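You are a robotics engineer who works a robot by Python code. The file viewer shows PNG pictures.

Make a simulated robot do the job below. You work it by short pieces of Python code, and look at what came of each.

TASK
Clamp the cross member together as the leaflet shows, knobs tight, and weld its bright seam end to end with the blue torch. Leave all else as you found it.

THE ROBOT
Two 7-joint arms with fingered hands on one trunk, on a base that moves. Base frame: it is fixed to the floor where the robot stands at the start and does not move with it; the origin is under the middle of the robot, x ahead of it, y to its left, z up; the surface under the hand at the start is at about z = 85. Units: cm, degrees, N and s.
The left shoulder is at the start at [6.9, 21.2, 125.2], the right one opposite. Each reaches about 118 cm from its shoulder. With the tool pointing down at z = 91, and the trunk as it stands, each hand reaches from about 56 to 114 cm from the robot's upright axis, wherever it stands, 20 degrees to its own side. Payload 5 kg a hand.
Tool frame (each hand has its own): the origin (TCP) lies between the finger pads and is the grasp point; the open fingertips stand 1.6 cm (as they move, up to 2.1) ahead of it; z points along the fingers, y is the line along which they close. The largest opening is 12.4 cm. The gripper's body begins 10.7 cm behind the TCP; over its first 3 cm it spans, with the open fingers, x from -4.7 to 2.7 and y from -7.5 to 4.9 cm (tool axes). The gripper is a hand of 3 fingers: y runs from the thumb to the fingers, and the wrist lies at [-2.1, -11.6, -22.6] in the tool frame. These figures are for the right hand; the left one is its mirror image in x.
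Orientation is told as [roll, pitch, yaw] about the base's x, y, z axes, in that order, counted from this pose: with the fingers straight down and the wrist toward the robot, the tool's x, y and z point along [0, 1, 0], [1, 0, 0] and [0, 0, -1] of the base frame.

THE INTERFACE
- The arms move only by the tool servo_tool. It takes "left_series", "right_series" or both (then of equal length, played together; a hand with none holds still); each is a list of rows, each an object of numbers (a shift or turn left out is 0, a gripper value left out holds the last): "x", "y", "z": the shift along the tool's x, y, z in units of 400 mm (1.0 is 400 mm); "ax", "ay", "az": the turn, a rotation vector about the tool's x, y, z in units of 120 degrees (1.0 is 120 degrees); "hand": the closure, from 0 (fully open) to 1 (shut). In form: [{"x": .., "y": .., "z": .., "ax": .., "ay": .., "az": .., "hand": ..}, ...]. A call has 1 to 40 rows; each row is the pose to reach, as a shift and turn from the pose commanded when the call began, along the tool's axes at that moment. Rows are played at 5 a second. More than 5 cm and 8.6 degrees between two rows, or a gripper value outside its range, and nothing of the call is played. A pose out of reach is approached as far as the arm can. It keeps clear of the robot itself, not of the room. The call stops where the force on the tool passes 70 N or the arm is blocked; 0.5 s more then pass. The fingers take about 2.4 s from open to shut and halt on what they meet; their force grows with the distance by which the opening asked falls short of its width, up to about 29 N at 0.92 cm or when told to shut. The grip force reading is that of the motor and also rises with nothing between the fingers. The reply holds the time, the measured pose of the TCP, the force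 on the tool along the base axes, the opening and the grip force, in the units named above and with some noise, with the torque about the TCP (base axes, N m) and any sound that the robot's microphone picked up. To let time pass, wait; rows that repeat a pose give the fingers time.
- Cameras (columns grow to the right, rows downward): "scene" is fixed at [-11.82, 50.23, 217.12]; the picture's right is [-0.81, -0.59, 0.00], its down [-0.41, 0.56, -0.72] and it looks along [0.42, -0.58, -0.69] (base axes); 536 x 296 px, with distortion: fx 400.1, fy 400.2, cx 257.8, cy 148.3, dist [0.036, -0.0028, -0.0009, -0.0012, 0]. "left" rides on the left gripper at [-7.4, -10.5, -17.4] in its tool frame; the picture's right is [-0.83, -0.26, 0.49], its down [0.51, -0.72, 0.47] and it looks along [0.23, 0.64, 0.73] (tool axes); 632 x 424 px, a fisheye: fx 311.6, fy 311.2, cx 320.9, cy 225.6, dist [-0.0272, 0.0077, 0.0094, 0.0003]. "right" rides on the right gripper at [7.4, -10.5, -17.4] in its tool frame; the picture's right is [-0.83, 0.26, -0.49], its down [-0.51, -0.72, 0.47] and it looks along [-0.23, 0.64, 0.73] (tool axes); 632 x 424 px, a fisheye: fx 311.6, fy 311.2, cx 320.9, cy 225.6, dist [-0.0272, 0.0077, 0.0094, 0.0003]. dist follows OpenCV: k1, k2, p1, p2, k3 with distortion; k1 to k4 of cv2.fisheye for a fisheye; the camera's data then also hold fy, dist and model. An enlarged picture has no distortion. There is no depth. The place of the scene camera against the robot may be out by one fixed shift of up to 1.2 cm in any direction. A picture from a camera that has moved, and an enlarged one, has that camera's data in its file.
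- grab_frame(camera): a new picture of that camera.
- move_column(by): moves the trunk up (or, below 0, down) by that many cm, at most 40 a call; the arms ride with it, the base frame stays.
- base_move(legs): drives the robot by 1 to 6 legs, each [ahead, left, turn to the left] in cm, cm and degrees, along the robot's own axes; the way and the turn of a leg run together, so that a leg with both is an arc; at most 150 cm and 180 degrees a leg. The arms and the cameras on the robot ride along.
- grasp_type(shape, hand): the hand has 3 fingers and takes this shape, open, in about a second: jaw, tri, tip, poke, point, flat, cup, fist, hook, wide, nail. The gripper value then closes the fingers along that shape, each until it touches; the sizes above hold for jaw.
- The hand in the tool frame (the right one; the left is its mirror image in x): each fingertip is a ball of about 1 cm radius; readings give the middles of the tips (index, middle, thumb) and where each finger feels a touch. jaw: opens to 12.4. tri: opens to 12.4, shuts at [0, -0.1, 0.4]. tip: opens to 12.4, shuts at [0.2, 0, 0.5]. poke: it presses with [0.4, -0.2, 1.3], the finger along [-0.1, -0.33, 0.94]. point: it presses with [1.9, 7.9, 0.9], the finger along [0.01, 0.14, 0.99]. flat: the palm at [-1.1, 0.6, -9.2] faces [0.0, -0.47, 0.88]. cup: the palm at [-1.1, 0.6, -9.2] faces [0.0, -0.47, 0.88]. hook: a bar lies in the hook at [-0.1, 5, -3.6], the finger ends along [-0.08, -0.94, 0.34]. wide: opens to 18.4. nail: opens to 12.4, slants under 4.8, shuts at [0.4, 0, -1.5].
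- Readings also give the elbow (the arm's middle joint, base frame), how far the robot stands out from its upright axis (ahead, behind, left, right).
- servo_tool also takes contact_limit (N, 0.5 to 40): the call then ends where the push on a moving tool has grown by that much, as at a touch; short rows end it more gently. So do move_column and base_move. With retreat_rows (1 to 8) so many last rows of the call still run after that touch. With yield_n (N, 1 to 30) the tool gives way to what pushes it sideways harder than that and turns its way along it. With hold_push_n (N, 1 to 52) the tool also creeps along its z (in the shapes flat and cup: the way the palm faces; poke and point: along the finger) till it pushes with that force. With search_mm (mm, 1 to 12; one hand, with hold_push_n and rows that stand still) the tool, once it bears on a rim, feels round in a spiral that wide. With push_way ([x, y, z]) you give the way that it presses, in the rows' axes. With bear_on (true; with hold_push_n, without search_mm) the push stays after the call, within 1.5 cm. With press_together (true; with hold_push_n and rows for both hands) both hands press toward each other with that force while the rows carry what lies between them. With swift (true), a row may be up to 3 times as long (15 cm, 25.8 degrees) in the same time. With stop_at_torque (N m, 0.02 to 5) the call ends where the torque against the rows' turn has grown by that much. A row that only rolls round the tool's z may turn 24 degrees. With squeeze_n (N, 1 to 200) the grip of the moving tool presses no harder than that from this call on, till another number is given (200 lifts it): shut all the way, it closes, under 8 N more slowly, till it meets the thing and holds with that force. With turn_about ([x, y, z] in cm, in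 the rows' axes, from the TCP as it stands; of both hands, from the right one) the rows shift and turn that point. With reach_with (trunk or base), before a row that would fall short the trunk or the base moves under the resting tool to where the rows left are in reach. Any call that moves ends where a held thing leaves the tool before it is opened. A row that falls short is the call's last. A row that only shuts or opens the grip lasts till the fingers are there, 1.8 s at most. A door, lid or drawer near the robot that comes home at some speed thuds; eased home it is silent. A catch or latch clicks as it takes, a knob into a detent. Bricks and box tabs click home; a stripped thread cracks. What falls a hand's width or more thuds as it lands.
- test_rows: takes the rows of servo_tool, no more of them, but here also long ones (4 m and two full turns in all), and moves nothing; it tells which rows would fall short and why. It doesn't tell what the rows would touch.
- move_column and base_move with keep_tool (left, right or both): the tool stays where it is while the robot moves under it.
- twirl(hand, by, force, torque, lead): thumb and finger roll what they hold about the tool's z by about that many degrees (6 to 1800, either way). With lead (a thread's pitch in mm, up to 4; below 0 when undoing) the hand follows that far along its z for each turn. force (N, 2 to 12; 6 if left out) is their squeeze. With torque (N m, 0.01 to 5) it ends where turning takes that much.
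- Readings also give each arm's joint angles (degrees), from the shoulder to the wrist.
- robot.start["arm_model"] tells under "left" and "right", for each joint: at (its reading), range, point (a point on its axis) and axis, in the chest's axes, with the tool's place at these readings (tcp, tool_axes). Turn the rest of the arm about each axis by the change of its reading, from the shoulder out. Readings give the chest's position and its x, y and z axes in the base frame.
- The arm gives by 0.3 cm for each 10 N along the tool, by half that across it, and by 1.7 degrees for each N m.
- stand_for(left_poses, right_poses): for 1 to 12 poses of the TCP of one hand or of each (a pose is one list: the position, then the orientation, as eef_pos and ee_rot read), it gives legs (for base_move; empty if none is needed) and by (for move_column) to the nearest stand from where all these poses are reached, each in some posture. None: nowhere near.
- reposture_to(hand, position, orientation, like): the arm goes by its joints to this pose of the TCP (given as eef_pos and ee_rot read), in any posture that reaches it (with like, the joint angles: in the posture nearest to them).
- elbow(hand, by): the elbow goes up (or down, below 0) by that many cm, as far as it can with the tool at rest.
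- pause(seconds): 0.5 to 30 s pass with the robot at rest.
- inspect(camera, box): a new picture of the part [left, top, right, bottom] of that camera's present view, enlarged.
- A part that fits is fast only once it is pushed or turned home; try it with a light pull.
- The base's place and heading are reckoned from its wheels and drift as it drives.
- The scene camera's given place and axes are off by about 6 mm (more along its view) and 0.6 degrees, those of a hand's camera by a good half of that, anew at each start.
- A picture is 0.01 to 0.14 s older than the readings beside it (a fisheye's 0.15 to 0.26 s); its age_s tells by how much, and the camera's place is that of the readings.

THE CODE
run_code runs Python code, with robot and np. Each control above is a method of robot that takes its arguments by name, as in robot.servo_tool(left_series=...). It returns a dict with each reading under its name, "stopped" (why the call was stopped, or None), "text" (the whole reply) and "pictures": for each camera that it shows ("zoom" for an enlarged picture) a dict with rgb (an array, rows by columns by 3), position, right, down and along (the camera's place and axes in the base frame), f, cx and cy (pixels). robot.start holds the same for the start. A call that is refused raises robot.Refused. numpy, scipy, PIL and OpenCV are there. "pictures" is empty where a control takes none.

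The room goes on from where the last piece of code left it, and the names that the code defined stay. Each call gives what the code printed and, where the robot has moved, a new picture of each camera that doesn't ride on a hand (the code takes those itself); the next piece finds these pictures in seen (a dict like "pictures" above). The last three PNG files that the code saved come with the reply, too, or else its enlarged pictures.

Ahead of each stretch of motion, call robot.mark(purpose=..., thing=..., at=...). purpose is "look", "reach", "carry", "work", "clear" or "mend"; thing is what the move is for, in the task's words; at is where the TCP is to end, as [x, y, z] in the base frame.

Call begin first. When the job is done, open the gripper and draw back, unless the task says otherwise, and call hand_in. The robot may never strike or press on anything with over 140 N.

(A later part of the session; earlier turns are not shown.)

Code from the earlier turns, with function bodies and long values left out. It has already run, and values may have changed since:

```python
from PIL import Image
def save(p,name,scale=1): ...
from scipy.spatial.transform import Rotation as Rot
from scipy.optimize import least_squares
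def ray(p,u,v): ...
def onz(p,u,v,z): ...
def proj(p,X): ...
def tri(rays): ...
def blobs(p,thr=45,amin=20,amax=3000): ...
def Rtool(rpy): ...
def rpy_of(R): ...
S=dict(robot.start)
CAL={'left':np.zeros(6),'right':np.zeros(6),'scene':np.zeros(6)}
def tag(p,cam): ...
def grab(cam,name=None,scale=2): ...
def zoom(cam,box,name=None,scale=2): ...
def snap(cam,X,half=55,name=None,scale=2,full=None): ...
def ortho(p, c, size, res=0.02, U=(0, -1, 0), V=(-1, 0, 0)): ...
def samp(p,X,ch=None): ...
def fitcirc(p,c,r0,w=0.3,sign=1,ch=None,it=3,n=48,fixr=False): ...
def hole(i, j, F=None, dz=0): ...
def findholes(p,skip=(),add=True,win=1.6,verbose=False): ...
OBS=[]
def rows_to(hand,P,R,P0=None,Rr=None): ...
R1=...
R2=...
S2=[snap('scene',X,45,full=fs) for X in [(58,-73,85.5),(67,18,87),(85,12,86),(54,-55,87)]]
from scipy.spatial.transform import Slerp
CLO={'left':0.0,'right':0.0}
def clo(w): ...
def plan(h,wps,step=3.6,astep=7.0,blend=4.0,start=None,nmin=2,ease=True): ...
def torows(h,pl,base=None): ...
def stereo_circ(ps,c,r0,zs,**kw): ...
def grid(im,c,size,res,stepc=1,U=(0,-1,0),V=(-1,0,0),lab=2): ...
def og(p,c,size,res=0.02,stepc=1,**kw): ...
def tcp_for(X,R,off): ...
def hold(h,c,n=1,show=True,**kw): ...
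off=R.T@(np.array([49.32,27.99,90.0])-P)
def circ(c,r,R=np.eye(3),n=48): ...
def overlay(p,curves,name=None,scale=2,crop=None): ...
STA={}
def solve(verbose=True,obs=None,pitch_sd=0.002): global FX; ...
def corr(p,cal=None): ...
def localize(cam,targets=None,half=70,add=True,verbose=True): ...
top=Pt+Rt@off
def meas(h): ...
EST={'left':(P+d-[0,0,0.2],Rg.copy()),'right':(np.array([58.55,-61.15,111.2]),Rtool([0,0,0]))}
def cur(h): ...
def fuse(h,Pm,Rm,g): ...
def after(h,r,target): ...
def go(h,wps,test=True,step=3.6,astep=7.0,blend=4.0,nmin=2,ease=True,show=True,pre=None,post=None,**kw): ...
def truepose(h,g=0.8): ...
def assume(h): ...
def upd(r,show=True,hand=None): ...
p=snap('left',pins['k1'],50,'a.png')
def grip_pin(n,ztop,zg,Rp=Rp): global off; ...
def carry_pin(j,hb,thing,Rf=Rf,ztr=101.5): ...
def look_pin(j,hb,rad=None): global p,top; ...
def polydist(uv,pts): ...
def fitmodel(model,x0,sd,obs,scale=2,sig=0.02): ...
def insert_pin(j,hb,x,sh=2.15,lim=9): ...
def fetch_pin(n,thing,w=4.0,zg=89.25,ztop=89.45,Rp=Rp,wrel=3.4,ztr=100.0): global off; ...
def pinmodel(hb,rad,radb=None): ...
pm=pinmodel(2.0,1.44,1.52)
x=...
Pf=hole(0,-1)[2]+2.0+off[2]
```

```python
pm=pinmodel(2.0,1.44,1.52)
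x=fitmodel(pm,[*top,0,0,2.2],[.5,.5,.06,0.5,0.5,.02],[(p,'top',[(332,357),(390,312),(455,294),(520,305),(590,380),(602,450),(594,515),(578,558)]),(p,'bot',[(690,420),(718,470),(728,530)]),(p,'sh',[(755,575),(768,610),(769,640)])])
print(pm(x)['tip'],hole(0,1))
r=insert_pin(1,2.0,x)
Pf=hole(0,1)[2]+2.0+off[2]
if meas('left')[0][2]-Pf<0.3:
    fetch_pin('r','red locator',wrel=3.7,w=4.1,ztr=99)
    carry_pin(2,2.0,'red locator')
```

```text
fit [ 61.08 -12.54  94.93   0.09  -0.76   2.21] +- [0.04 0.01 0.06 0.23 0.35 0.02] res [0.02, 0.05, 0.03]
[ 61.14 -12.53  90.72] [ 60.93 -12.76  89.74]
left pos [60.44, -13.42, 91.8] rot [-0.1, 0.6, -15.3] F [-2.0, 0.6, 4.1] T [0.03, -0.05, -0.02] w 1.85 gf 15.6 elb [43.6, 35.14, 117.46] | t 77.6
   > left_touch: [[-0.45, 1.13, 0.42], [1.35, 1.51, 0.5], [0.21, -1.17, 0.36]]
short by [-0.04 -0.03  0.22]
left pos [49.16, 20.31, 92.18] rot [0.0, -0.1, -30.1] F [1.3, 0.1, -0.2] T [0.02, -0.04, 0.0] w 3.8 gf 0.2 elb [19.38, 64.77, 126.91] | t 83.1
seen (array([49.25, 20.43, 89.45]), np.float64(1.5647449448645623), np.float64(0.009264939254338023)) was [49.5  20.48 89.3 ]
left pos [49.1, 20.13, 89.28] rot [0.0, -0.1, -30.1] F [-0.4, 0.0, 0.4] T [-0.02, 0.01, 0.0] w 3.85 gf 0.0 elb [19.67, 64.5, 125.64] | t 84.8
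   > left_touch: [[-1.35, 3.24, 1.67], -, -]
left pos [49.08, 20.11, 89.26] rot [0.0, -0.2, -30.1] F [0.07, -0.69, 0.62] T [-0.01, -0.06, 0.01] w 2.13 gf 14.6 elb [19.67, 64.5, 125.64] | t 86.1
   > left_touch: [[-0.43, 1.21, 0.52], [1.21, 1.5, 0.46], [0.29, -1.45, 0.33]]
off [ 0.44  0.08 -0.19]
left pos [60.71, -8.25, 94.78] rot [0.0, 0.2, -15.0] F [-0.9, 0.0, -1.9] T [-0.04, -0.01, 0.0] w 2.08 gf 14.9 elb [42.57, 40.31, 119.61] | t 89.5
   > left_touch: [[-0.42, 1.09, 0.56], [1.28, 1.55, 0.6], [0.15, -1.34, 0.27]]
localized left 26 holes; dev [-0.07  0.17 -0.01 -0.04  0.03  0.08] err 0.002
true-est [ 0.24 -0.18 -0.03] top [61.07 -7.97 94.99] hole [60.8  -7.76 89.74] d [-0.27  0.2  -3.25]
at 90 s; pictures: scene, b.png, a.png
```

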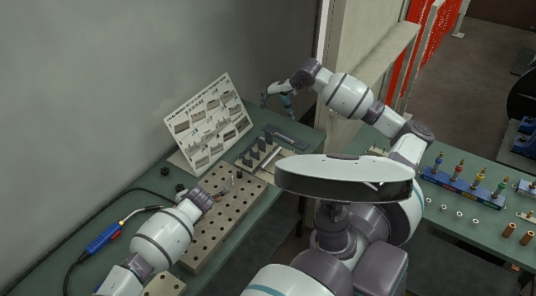

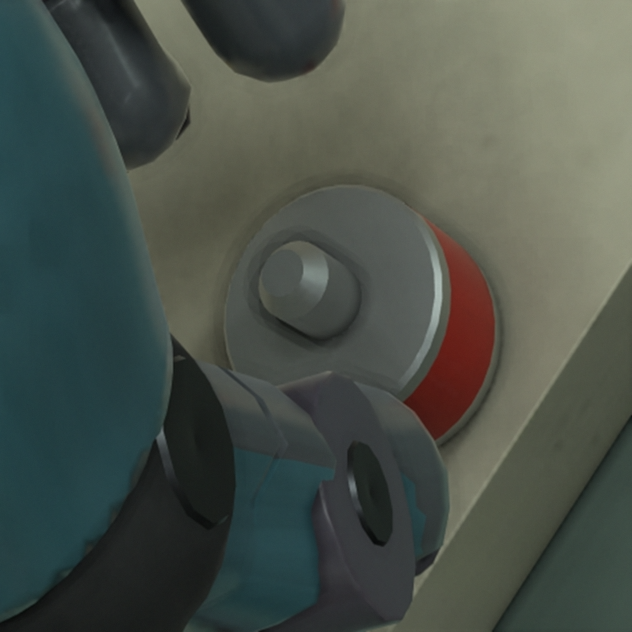

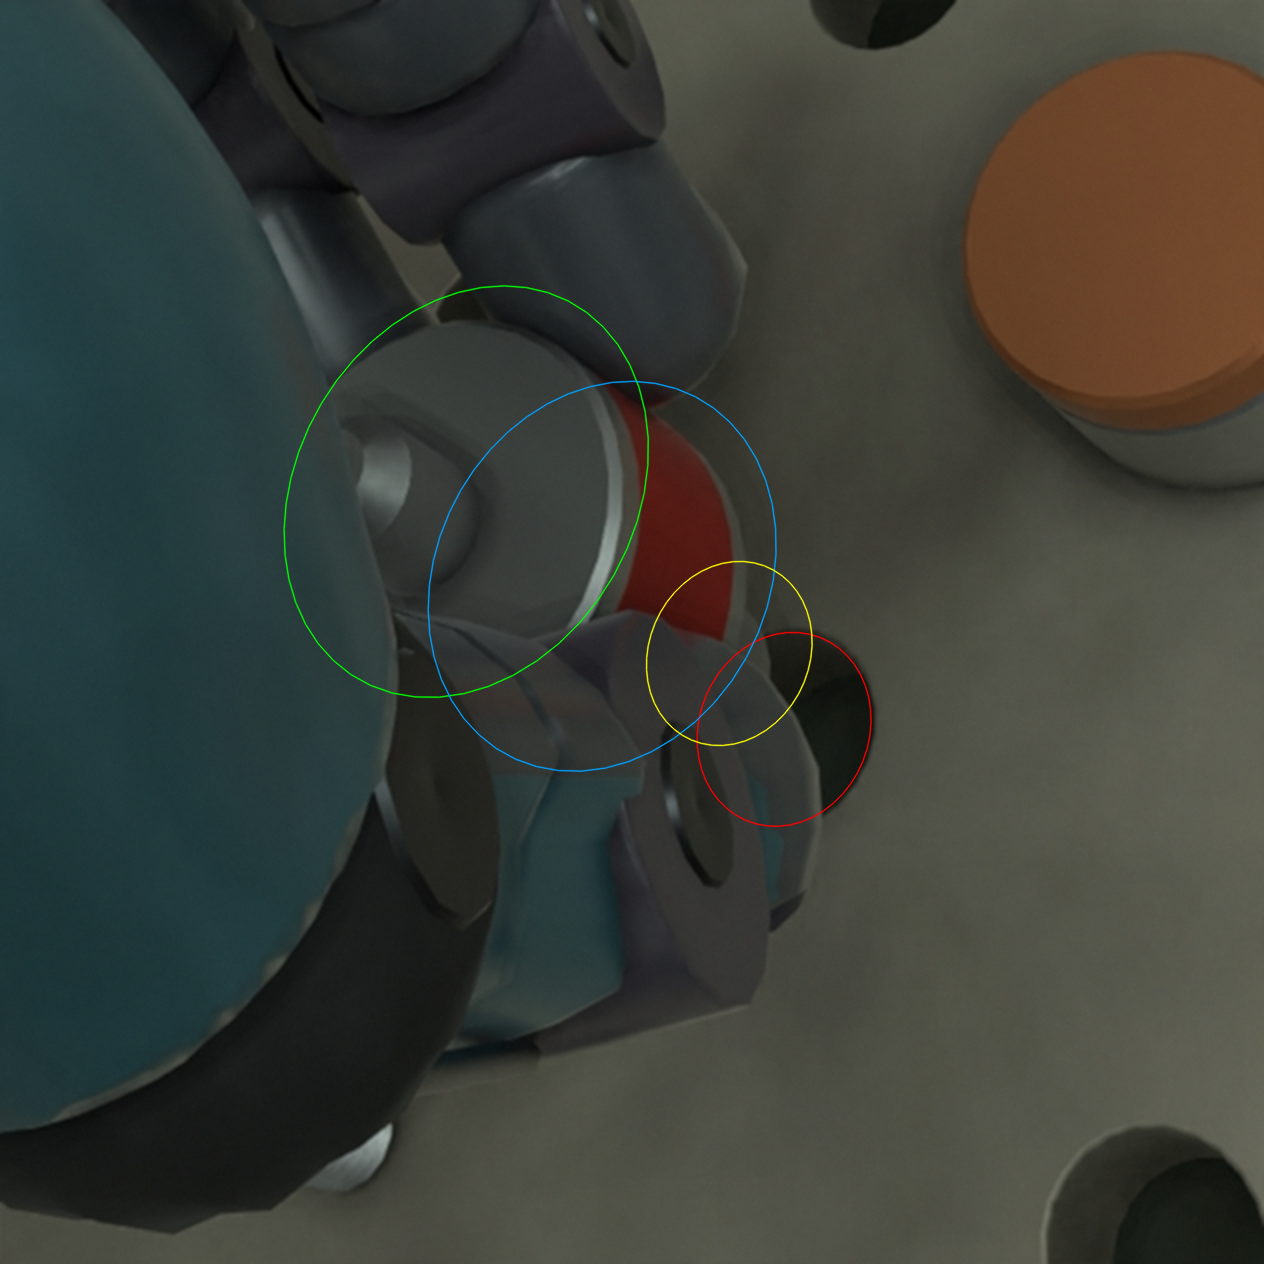

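```python
pm=pinmodel(2.0,1.52)
x=fitmodel(pm,[*top,0,0,2.2],[.5,.5,.06,0.5,0.5,.02],[(p,'top',[(335,385),(390,338),(460,320),(525,333),(580,372),(612,430),(622,495),(612,565),(587,620)]),(p,'bot',[(712,462),(735,510),(745,575)]),(p,'sh',[(758,615),(769,650),(769,675)])])
print(pm(x)['tip'],hole(0,2))
r=insert_pin(2,2.0,x)
Pf=hole(0,2)[2]+2.0+off[2]
if meas('left')[0][2]-Pf<0.35:
    P,R=cur('left'); robot.mark(purpose='clear',thing='red locator',at=[63,20,103])
    r=go('left',[([P[0],P[1],98.5],R),([P[0],P[1]+6,102],[0,0,-20]),([63,20,103],[0,0,-35])],pre=[clo(3.9)],blend=3)
    localize('left'); fl=grab('left','a.png')
    p=snap('left',hole(0,0),70); overlay(p,[circ(hole(0,j,dz=2 if abs(j)<3 else 2.5),1.5 if abs(j)<3 else 1.3) for j in (-4,-2,-1,1,2,4)],'b.png')
```

```text
fit [61.04 -7.62 94.97  0.43 -1.26  2.18] +- [0.04 0.01 0.06 0.23 0.33 0.02] res [0.02, 0.04, 0.03]
[61.13 -7.59 90.8 ] [60.8  -7.76 89.74]
left pos [60.4, -8.37, 91.61] rot [-0.8, 1.1, -15.0] F [0.4, -0.2, 7.0] T [-0.08, -0.1, 0.0] w 2.1 gf 15.3 elb [42.14, 40.26, 118.07] | t 91.7
   > left_touch: [[-0.75, 1.24, 0.76], [1.28, 1.43, 0.43], [0.17, -1.37, 0.3]]
short by [-0.24  0.14  0.03]
left pos [62.76, 20.32, 102.97] rot [0.1, -0.1, -35.2] F [-0.3, 0.2, -0.1] T [0.01, -0.04, -0.02] w 3.97 gf 0.1 elb [26.03, 62.25, 129.92] | t 96.6
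localized left 40 holes; dev [-0.18  0.3  -0.04  0.26  0.03 -0.22] err 0.004
at 97 s; pictures: scene, a.png, b.png
```

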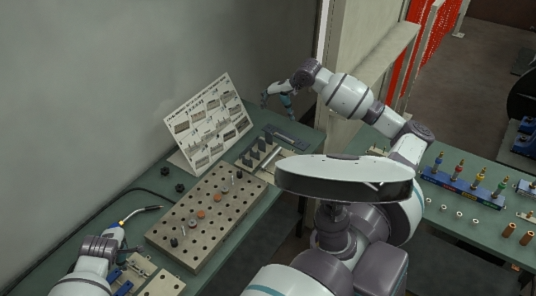

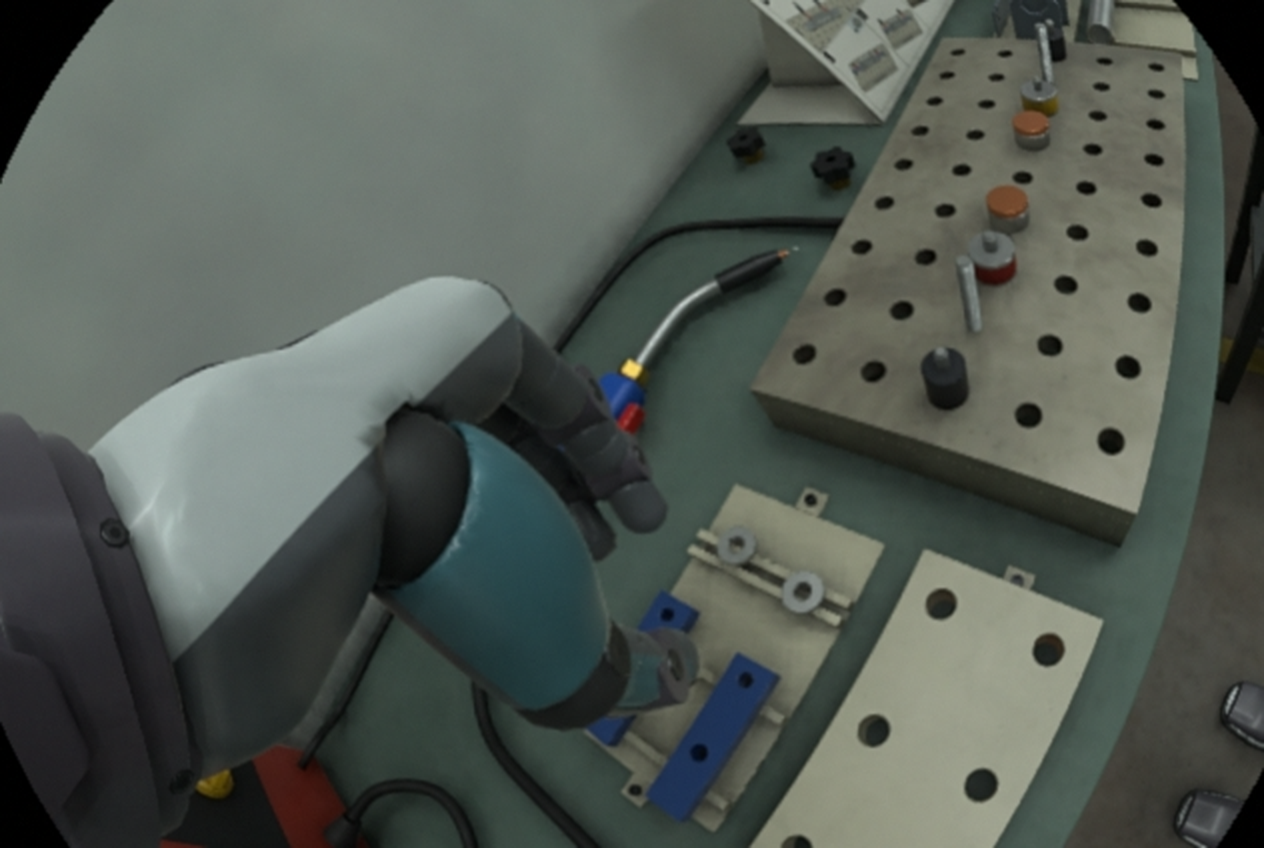

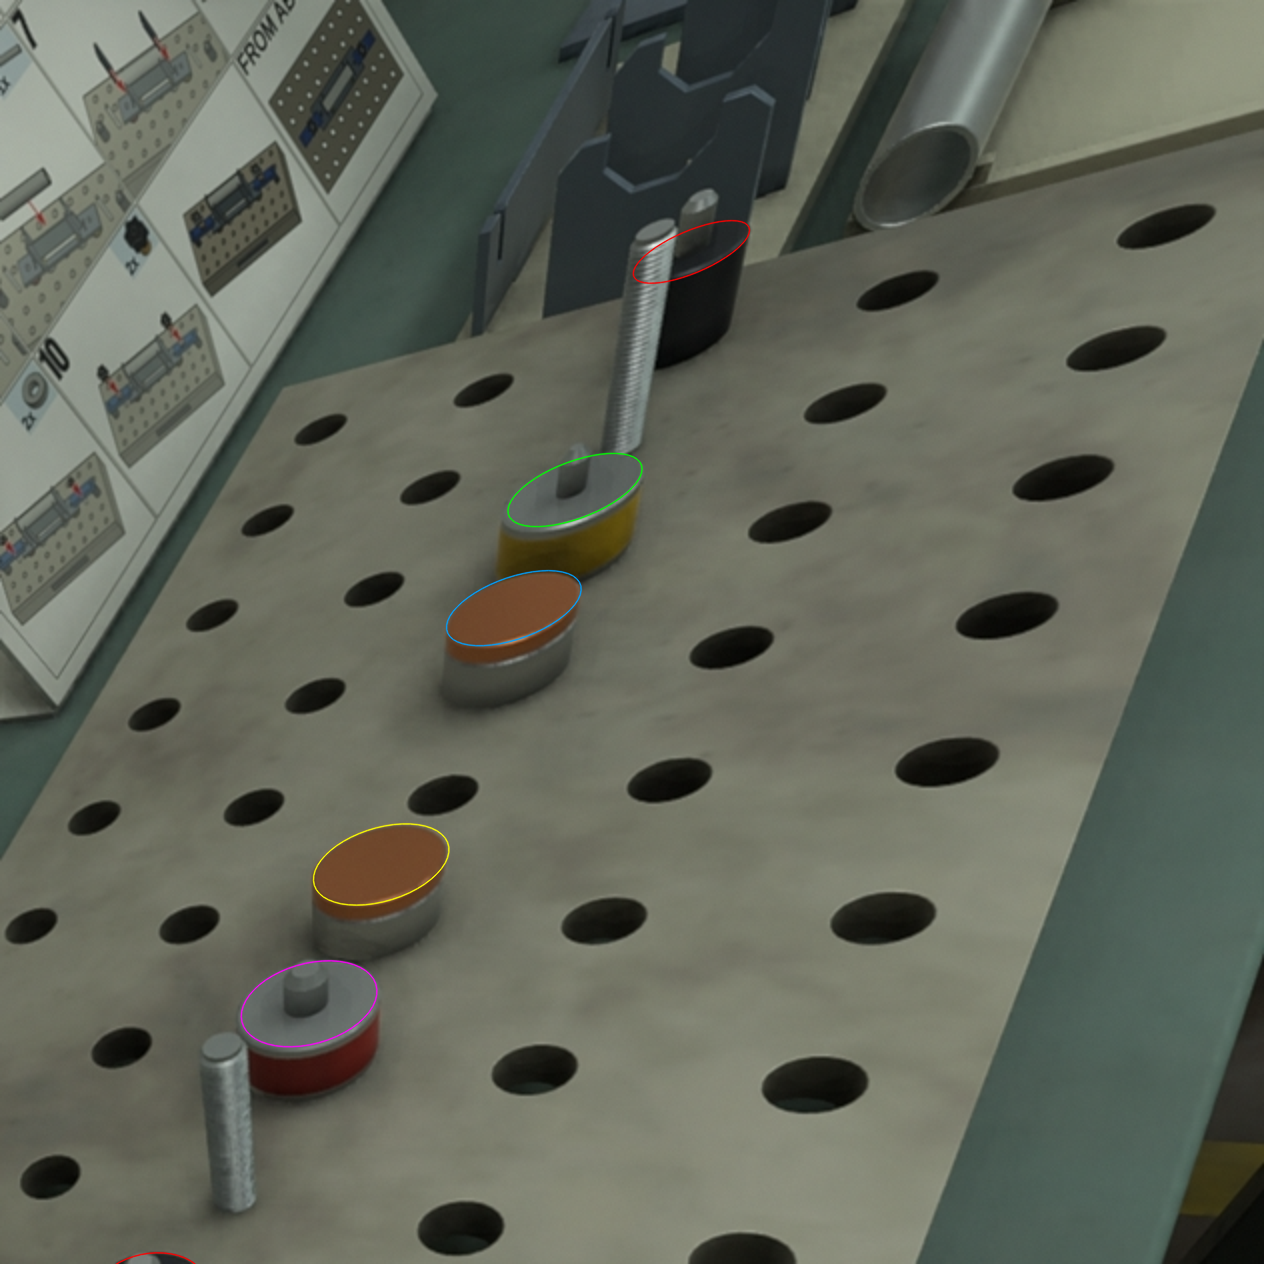

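```python
STSD=np.array([.08,.08,.08,.12,.12,.12])
localize('right')
solve(); STA.clear()
localize('right',add=False); localize('left',add=False)
a=og(S2[0],[58,-73,85.7],(9,28),0.025); b=og(R1[6],[58,-73,85.7],(9,28),0.025); c=og(R2[6],[58,-73,85.7],(9,28),0.025)
Image.fromarray(np.hstack([a,b,c])).save('a.png')
```

```text
localized right 8 holes; dev [-0.04  0.01 -0.1  -0.13 -0.13  0.01] err 0.003
FX [61.039, -17.676, 89.711, 1.403, 5.001] [0.06 0.06 0.11 0.06 0.  ]
{'left': array([ 0.02,  0.25,  0.21, -0.21, -0.11, -0.31]), 'right': array([ 0.18, -0.2 , -0.1 , -0.35,  0.06,  0.07]), 'scene': array([ 0.16, -0.76, -0.07,  0.58, -0.02, -0.17])}
[0.05 0.06 0.11 0.04 0.04 0.07] [0.08 0.09 0.12 0.07 0.08 0.08]
right [ 47.9  -53.75 118.59] [ 0.05  0.08  0.01 -0.03 -0.06  0.05]
left [ 73.75 -10.25 118.67] [-0.04  0.05  0.08 -0.06 -0.04 -0.05]
right [ 48.07 -53.69 128.39] [ 0.02 -0.13  0.03  0.1   0.17 -0.05]
left [ 73.92 -10.31 128.28] [ 0.03 -0.16  0.09  0.1  -0.04  0.01]
left [ 40.98  19.6  118.29] [ 0.04 -0.05 -0.02 -0.14 -0.03  0.02]
left [ 37.26  23.41 109.6 ] [ 0.03 -0.01  0.01  0.01 -0.05 -0.04]
left [ 48.43  -2.59 112.62] [ 0.16 -0.07 -0.02  0.09  0.08  0.03]
left [ 49.18 -42.33 112.32] [-0.08  0.1   0.04 -0.08 -0.08  0.03]
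right [ 47.92 -53.66 128.55] [-0.03  0.03  0.02 -0.06 -0.07  0.01]
left [ 49.03 -32.58 112.24] [ 0.06  0.01 -0.11 -0.04  0.08  0.06]
left [ 49.24 -27.45 112.31] [ 0.01 -0.01 -0.06 -0.09 -0.04  0.02]
left [ 48.63 -17.47 112.2 ] [ 0.04 -0.08  0.   -0.01  0.06  0.01]
left [ 48.61 -12.49 112.27] [-0.02  0.08  0.02 -0.04  0.02  0.08]
left [ 49.84  20.44 120.5 ] [-0.13  0.21 -0.01  0.24  0.02 -0.22]
right [ 47.93 -53.65 128.53] [-0.02 -0.01 -0.07 -0.07 -0.04  0.01]
localized right 8 holes; dev [-0.   -0.01 -0.08 -0.08 -0.08  0.  ] err 0.002
localized left 40 holes; dev [-0.13  0.22 -0.01  0.25  0.02 -0.22] err 0.004
at 97 s; pictures: a.png
```

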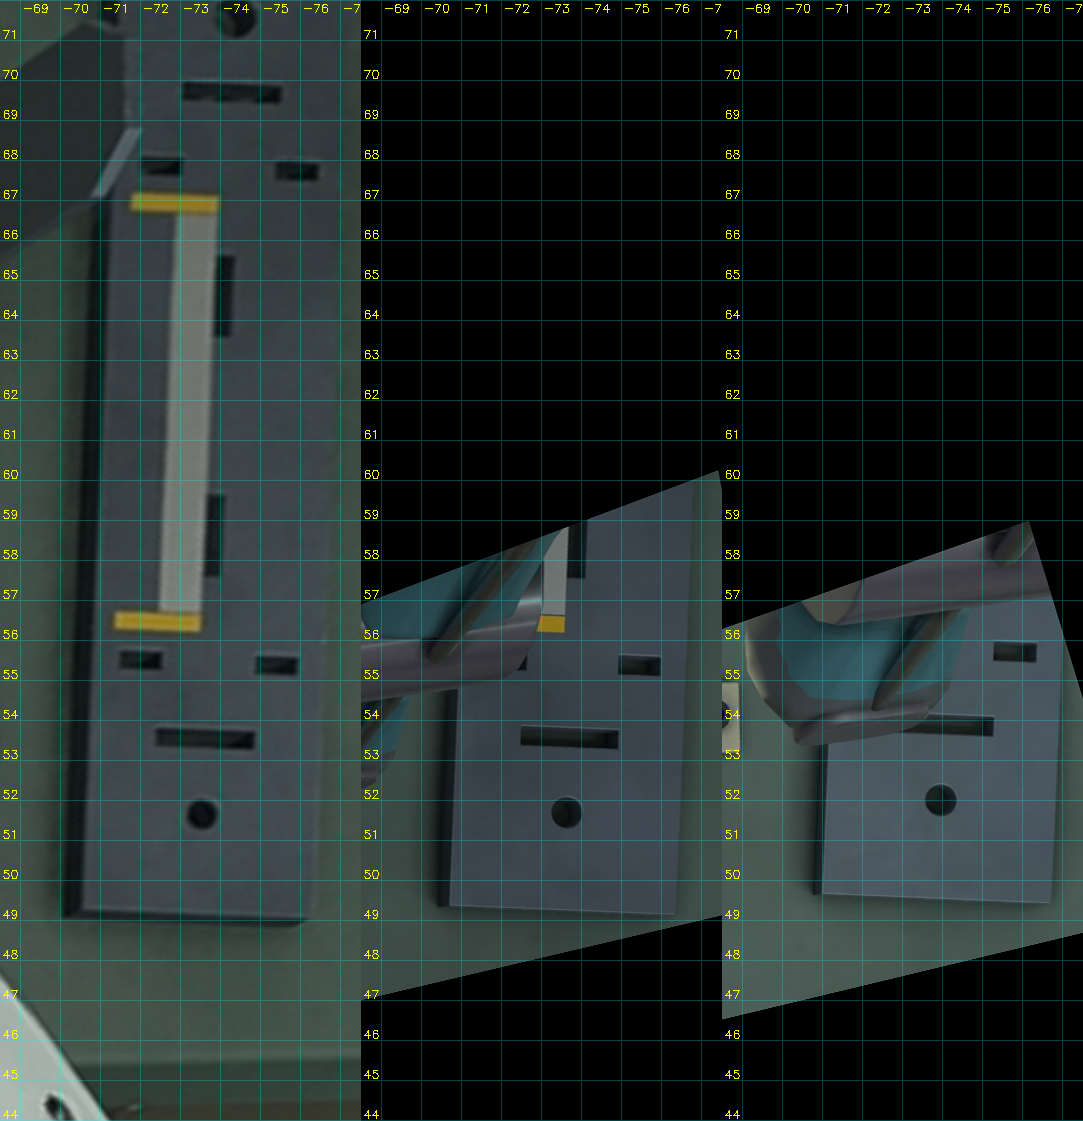

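```python
import inspect as _i
def relocalize_old(cam,pos):
    ob=[o for o in OBS if o[0]['cam']==cam and np.allclose(o[0]['raw'][0],pos,atol=1e-6)]
    def res(x):
        c=dict(CAL); c[cam]=CAL[cam]+x; r=[]
        for p,ij,uv in ob:
            q=corr(p,c); X=hole(*ij); r.append((proj(q,X)[0]-uv)*np.linalg.norm(X-p['raw'][0])/q['f'])
        return np.r_[np.arcsinh(np.concatenate(r)/0.03)*2,x/STSD/1.3]
    STA[(cam,tuple(pos))]=least_squares(res,np.zeros(6)).x
for cam,pos in {(o[0]['cam'],tuple(o[0]['raw'][0])) for o in OBS if o[0]['cam']!='scene'}: relocalize_old(cam,pos)
for z in (85.5,85.7,85.9):
    print(z,[fitcirc(corr(q),onz(corr(q),*proj(corr(q),[51.67,-73.6,85.7])[0],z),0.39,0.2)[:2] for q in (S2[0],R1[6],R2[6])])
print(fitcirc(corr(S2[0]),[71.6,-74.4,85.7],0.55,0.2))
Pt,Rt=truepose('right'); EST['right']=(Pt,Rtool([-0.1,-0.1,0])); print(Pt,rpy_of(Rt))
Rb=Rtool([0,0,-92.35]); C=np.array([61.63,-74.0,85.7])
robot.mark(purpose='reach',thing='base plate',at=[61.7,-74,86.9])
r=go('right',[(C+[0,0,17],[0,0,-80],clo(7.5)),(C+[0.1,0,6.5],Rb,clo(7.0))])
print(S['right_fingertips'],S['right_joint angles'])
assume('right'); fr=grab('right','a.png')
p=snap('right',C+[0,0,2],70,'b.png')
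```

```text
85.5 [(array([ 51.74, -73.74,  85.5 ]), np.float64(0.3627310812441032)), (array([ 51.81, -73.78,  85.5 ]), np.float64(0.38931820767875447)), (array([ 51.83, -73.86,  85.5 ]), np.float64(0.39338575657626296))]
85.7 [(array([ 51.64, -73.55,  85.7 ]), np.float64(0.36218079595432084)), (array([ 51.79, -73.65,  85.7 ]), np.float64(0.3869679856683585)), (array([ 51.81, -73.77,  85.7 ]), np.float64(0.3915469487202595))]
85.9 [(array([ 51.55, -73.36,  85.9 ]), np.float64(0.3616294037426676)), (array([ 51.76, -73.53,  85.9 ]), np.float64(0.38461744781484125)), (array([ 51.79, -73.67,  85.9 ]), np.float64(0.38970880391451707))]
(array([ 71.59, -74.37,  85.7 ]), np.float64(0.5172812822663705), np.float64(0.011487827216070834))
[ 58.41 -61.1  111.29] [-0.27 -0.28 -0.  ]
right pos [61.72, -74.09, 92.03] rot [-0.2, 0.0, -92.1] F [-0.2, -0.2, 0.0] T [-0.02, 0.0, 0.0] w 7.03 gf 0.0 elb [16.35, -58.23, 109.29] | t 100.2
[[0.74, 4.52, 0.53], [-1.52, 4.52, 0.58], [-0.04, -4.54, 0.41]] [32.5, 51.1, -7.9, 81.1, 13.8, -98.0, 84.1]
at 100 s; pictures: scene, a.png, b.png
```

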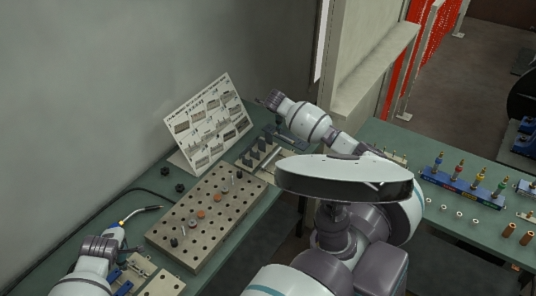

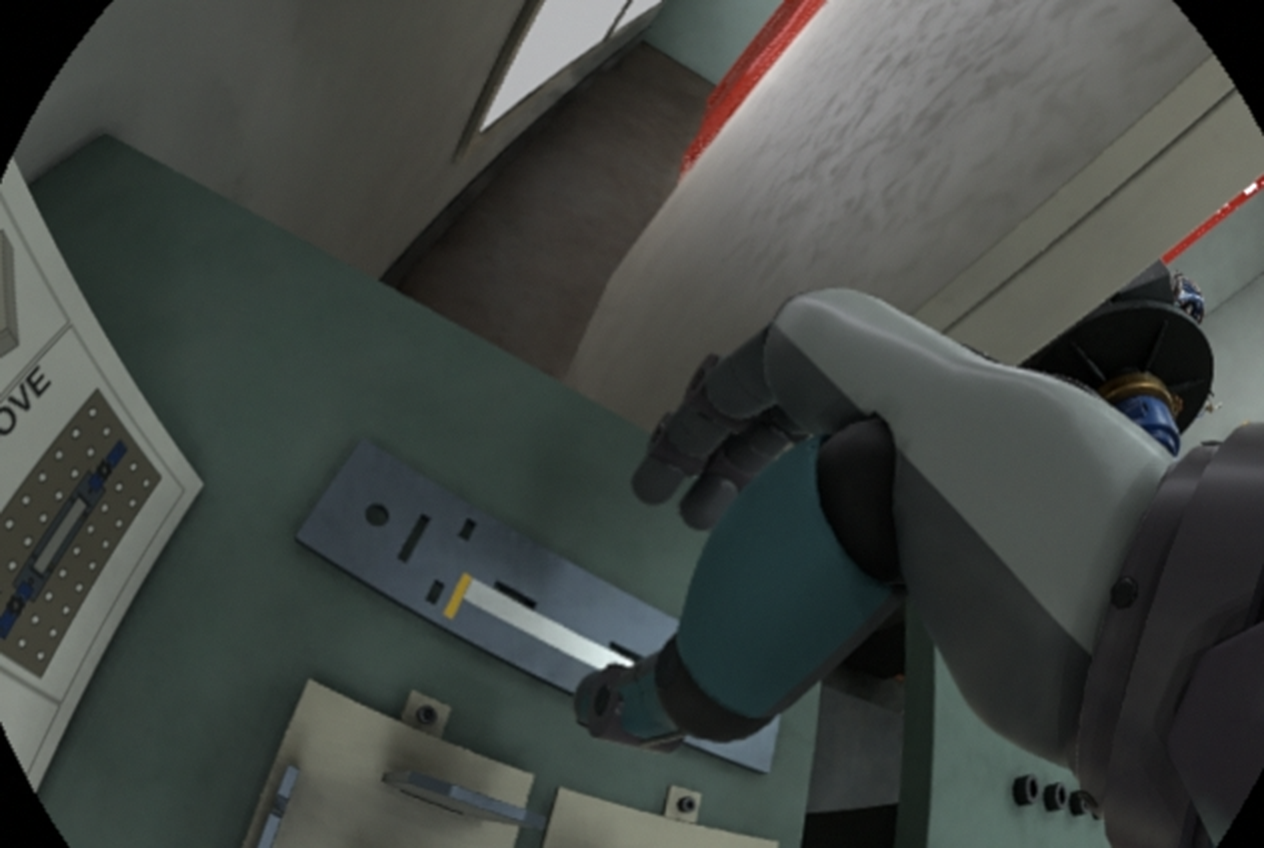

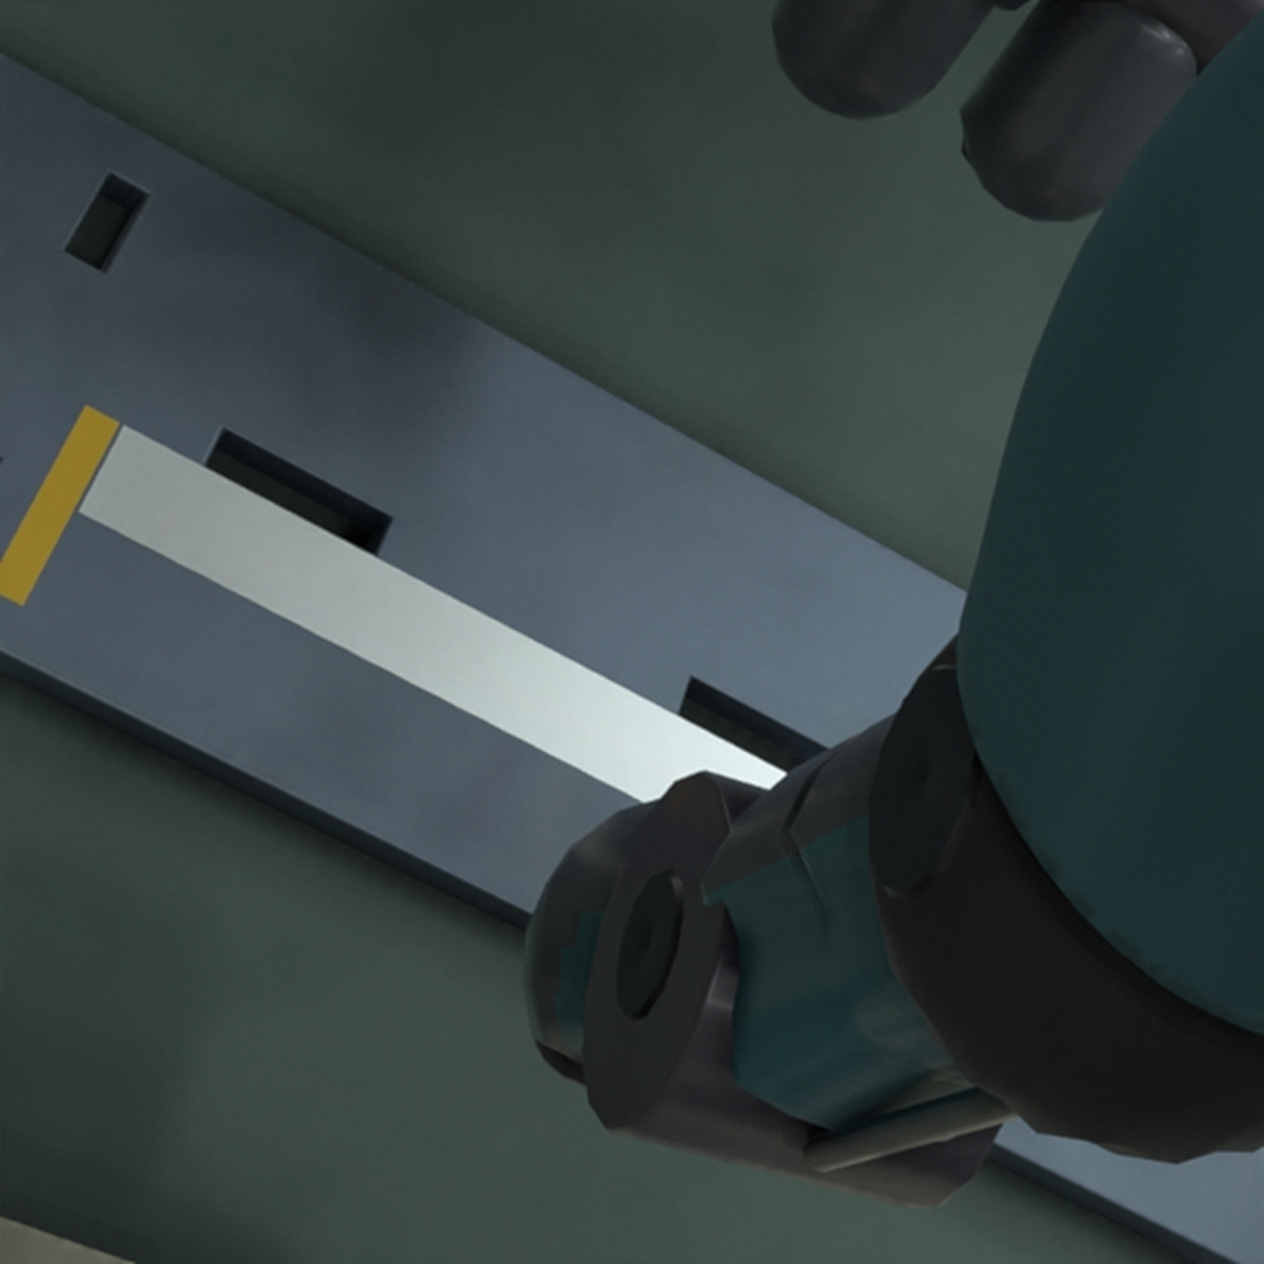

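```python
B1=[snap('right',X,55,full=fr) for X in [(70.5,-74.3,85.6),(64,-74,85.6),(52,-73,85.6)]]
R3=[snap('right',X,60,full=fr) for X in [(65,-64,91),(70,-62,89)]]
for z in (85.4,85.6,85.8):
    print(z,[fitcirc(corr(q),onz(corr(q),*proj(corr(q),[71.65,-74.5,85.6])[0],z),0.55,0.25)[:2] for q in (S2[0],B1[0])])
a=og(B1[0],[70,-74.3,85.6],(8,10),0.0125); b=og(B1[1],[62.5,-74,85.6],(8,10),0.0125)
Image.fromarray(np.hstack([a,b])).save('a.png')
save(B1[0],'b.png',2)
```

```text
85.4 [(array([ 71.78, -74.65,  85.4 ]), np.float64(0.519445522103317)), (array([ 71.59, -74.5 ,  85.4 ]), np.float64(0.5260742067025916))]
85.6 [(array([ 71.66, -74.46,  85.6 ]), np.float64(0.5186531621827029)), (array([ 71.58, -74.41,  85.6 ]), np.float64(0.5217126662041307))]
85.8 [(array([ 71.53, -74.27,  85.8 ]), np.float64(0.5178606557192744)), (array([ 71.56, -74.32,  85.8 ]), np.float64(0.517353052773365))]
at 100 s; pictures: a.png, b.png
```

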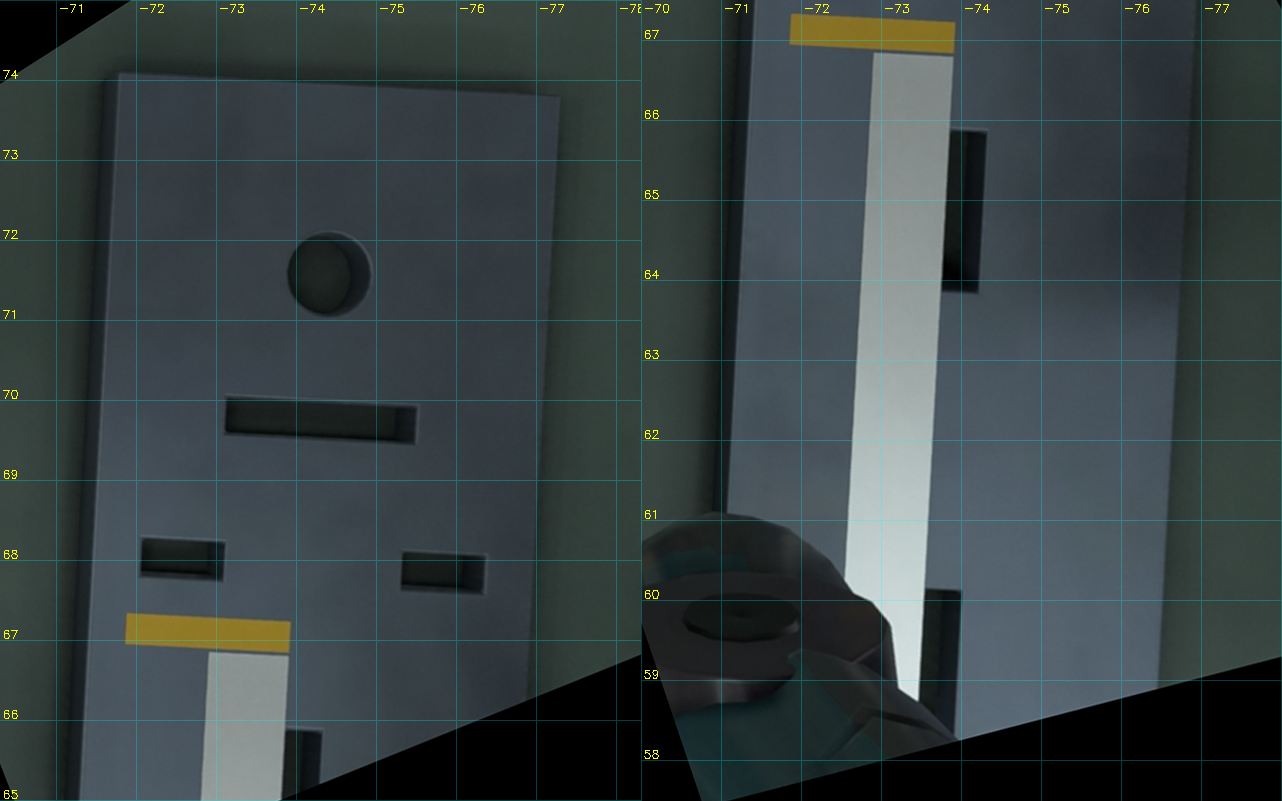

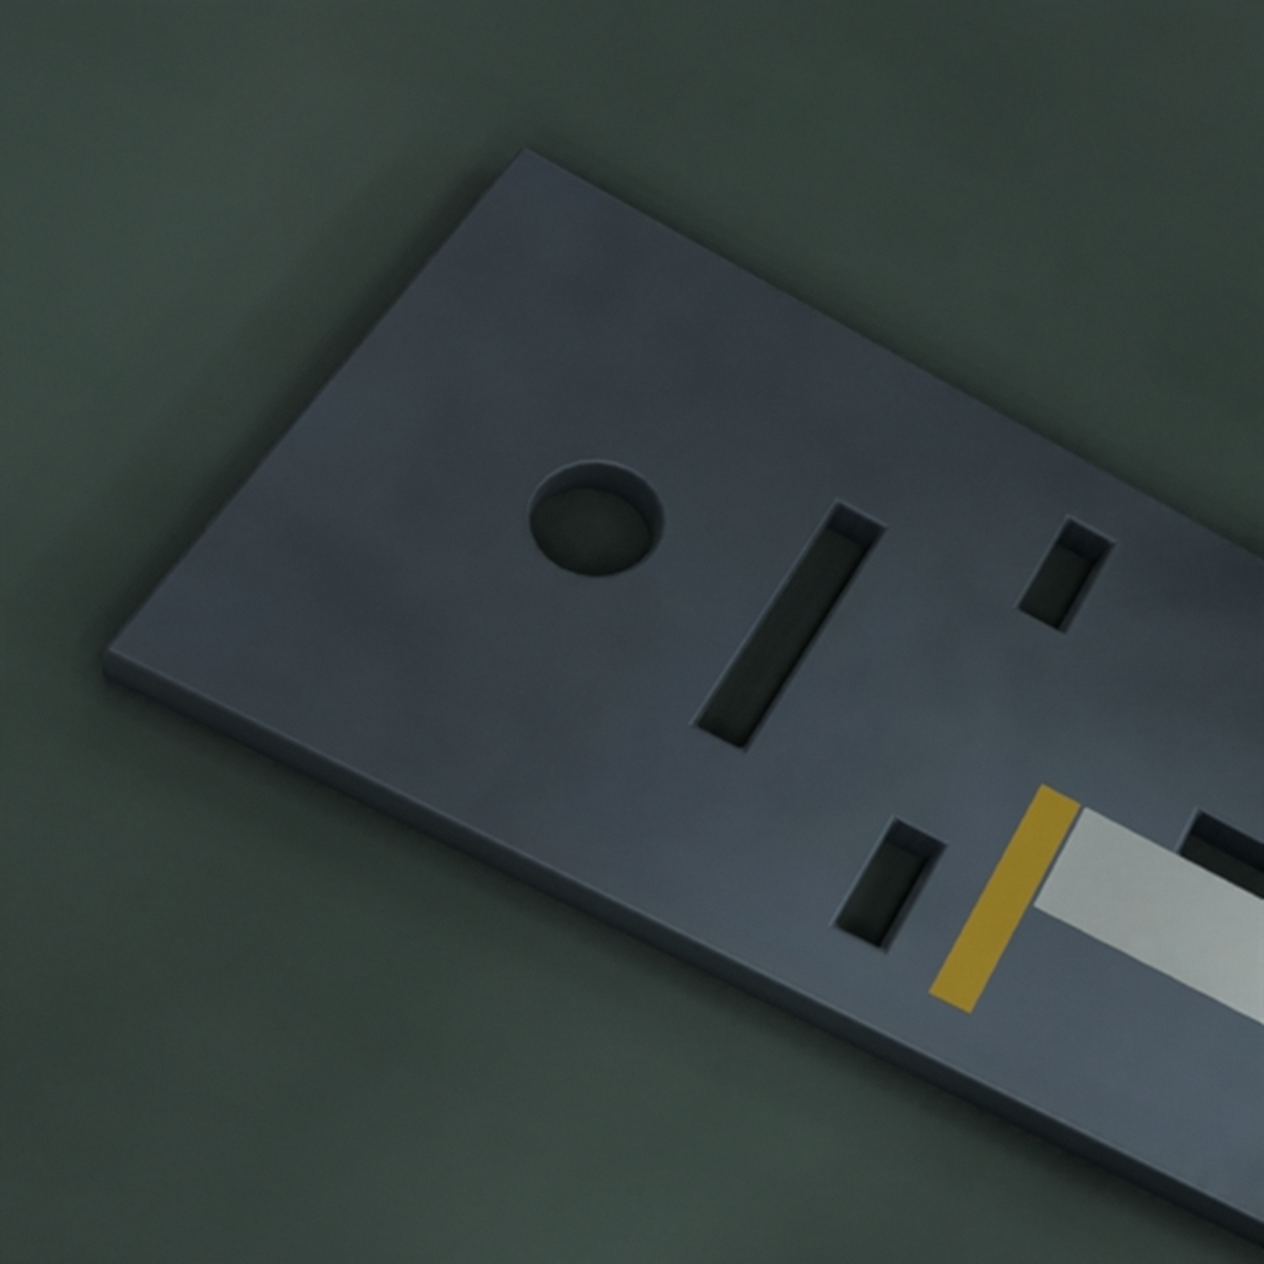

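```python
f0=grab('right'); print(f0['age_s'],f0['raw'][0],STA.get(('right',tuple(f0['raw'][0]))),cur('right')[0])
r=upd(robot.pause(seconds=0.5)); after('right',r,EST['right'])
assume('right'); f1=grab('right'); print(f1['raw'][0])
B2=[snap('right',X,55,full=f1) for X in [(70.5,-74.3,85.6),(64,-74,85.6),(52,-73,85.6)]]
a=og(B1[1],[62.5,-74,85.3],(8,10),0.0125); b=og(B2[1],[62.5,-74,85.3],(8,10),0.0125)
Image.fromarray(np.hstack([a,b])).save('a.png')
```

```text
0.195 [ 69.65 -63.91 109.33] [-0.01 -0.04 -0.14  0.    0.14  0.17] [ 61.73 -74.03  92.15]
left pos [62.73, 20.29, 102.96] rot [0.1, -0.1, -35.2] F [0.08, -0.05, -0.19] T [0.01, 0.0, 0.02] w 3.97 gf 0.0 elb [26.03, 62.25, 129.92] | t 100.7
right pos [61.71, -74.1, 92.08] rot [-0.2, -0.1, -92.2] F [0.37, 0.32, 0.18] T [0.0, -0.01, -0.01] w 7.0 gf 0.1 elb [16.15, -58.07, 109.07] | t 100.7
[ 69.61 -63.85 109.41]
at 101 s; pictures: scene, a.png
```

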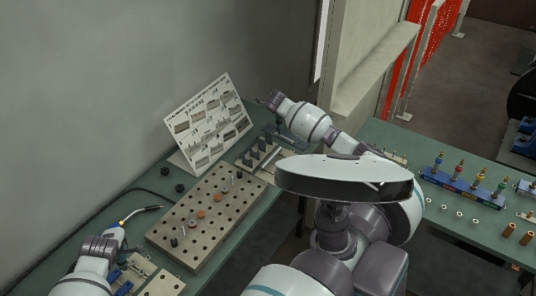

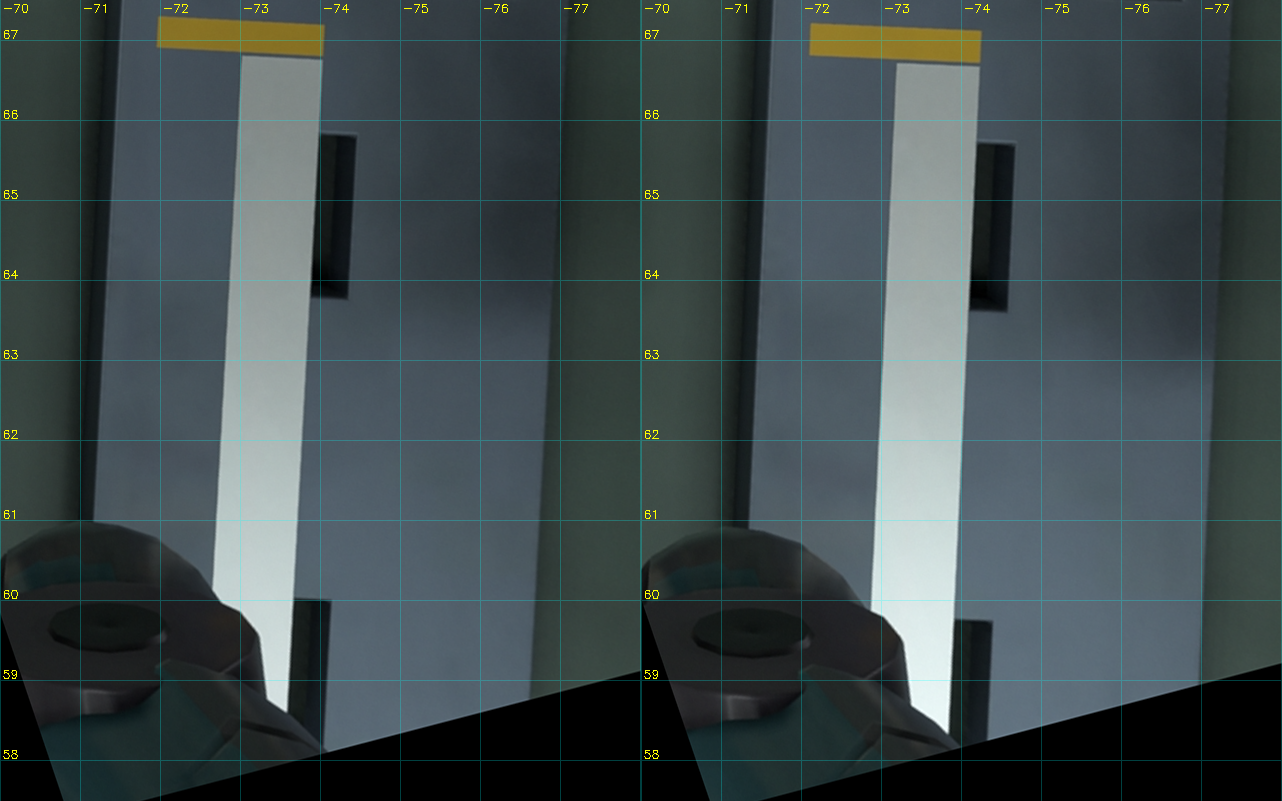

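```python
def plan(h,wps,step=3.6,astep=7.0,blend=4.0,start=None,nmin=2,ease=True):
    P0,Ra=start or cur(h); Ps=[P0];Rs=[Ra];Cs=[CLO[h]]
    for w in wps:
        P,R,c=(list(w)+[None,None])[:3]
        Ps.append(np.array(P,float)); Rs.append(Rs[-1] if R is None else (Rtool(R) if np.ndim(R)==1 else np.array(R))); Cs.append(Cs[-1] if c is None else c)
    n=len(Ps); T=[0.]
    for i in range(1,n):
        T.append(T[-1]+max(np.linalg.norm(Ps[i]-Ps[i-1])/step,np.degrees(Rot.from_matrix(Rs[i-1].T@Rs[i]).magnitude())/astep,abs(Cs[i]-Cs[i-1])/0.085,1e-3))
    T=np.array(T); Ps=np.array(Ps); sl=Slerp(T,Rot.from_matrix(np.array(Rs)))
    def lin(t): return np.array([np.interp(t,T,Ps[:,k]) for k in range(3)])
    def at(t):
        for i in range(1,n-1):
            b=min(blend/step,0.5*(T[i]-T[i-1]),0.5*(T[i+1]-T[i]))
            if abs(t-T[i])<b:
                s=(t-T[i]+b)/(2*b); return (1-s)**2*lin(T[i]-b)+2*s*(1-s)*Ps[i]+s*s*lin(T[i]+b)
        return lin(t)
    def prof(N):
        if not ease: return np.ones(N)
        tail=np.ones(N); tl=([0.01,0.08,0.3,0.65] if ease is True else [0.35,0.75])[:N]
        tail[:len(tl)]=tl
        return np.minimum(np.minimum(1,np.arange(1,N+1)/2.2),tail[::-1])
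    N=nmin
    while prof(N).sum()<T[-1]: N+=1
    v=prof(N); ts=np.minimum(np.cumsum(v)/v.sum()*T[-1],T[-1])
    return [(at(t),sl(t).as_matrix(),float(np.interp(t,T,Cs))) for t in ts]
G=np.array([61.88,-74.26,86.4]); Rb=Rtool([0,0,-92.4])
r=go('right',[(G+[0,0,2.0],Rb,clo(6.6))],ease=1,step=2.0)
r=go('right',[(G-[0,0,0.4],Rb)],ease=False,step=0.4,contact_limit=4)
print(S['right_fingertips'])
p=snap('right',C+[0,0,0.5],85,'b.png')
```

```text
right pos [61.93, -74.36, 88.37] rot [0.1, -0.4, -92.6] F [0.0, 0.4, -0.1] T [0.0, 0.0, -0.01] w 6.62 gf 0.1 elb [16.39, -57.34, 108.2] | t 101.9
right pos [61.91, -74.38, 87.29] rot [0.0, -0.6, -92.7] F [0.6, -0.1, 1.8] T [-0.07, -0.01, 0.03] w 6.61 gf 0.1 elb [16.08, -57.31, 107.89] | t 103.5
   > right_touch: [[1.24, 4.45, 1.68], [-0.96, 4.13, 1.62], -]
   > stopped in row 6 (right hand): the force on the tool changed by as much as was asked; the commanded pose now lies on the row's line, as far along as the tool got
[[0.78, 4.17, 0.53], [-1.55, 4.33, 0.57], [0.02, -4.44, 0.42]]
at 104 s; pictures: scene, b.png
```

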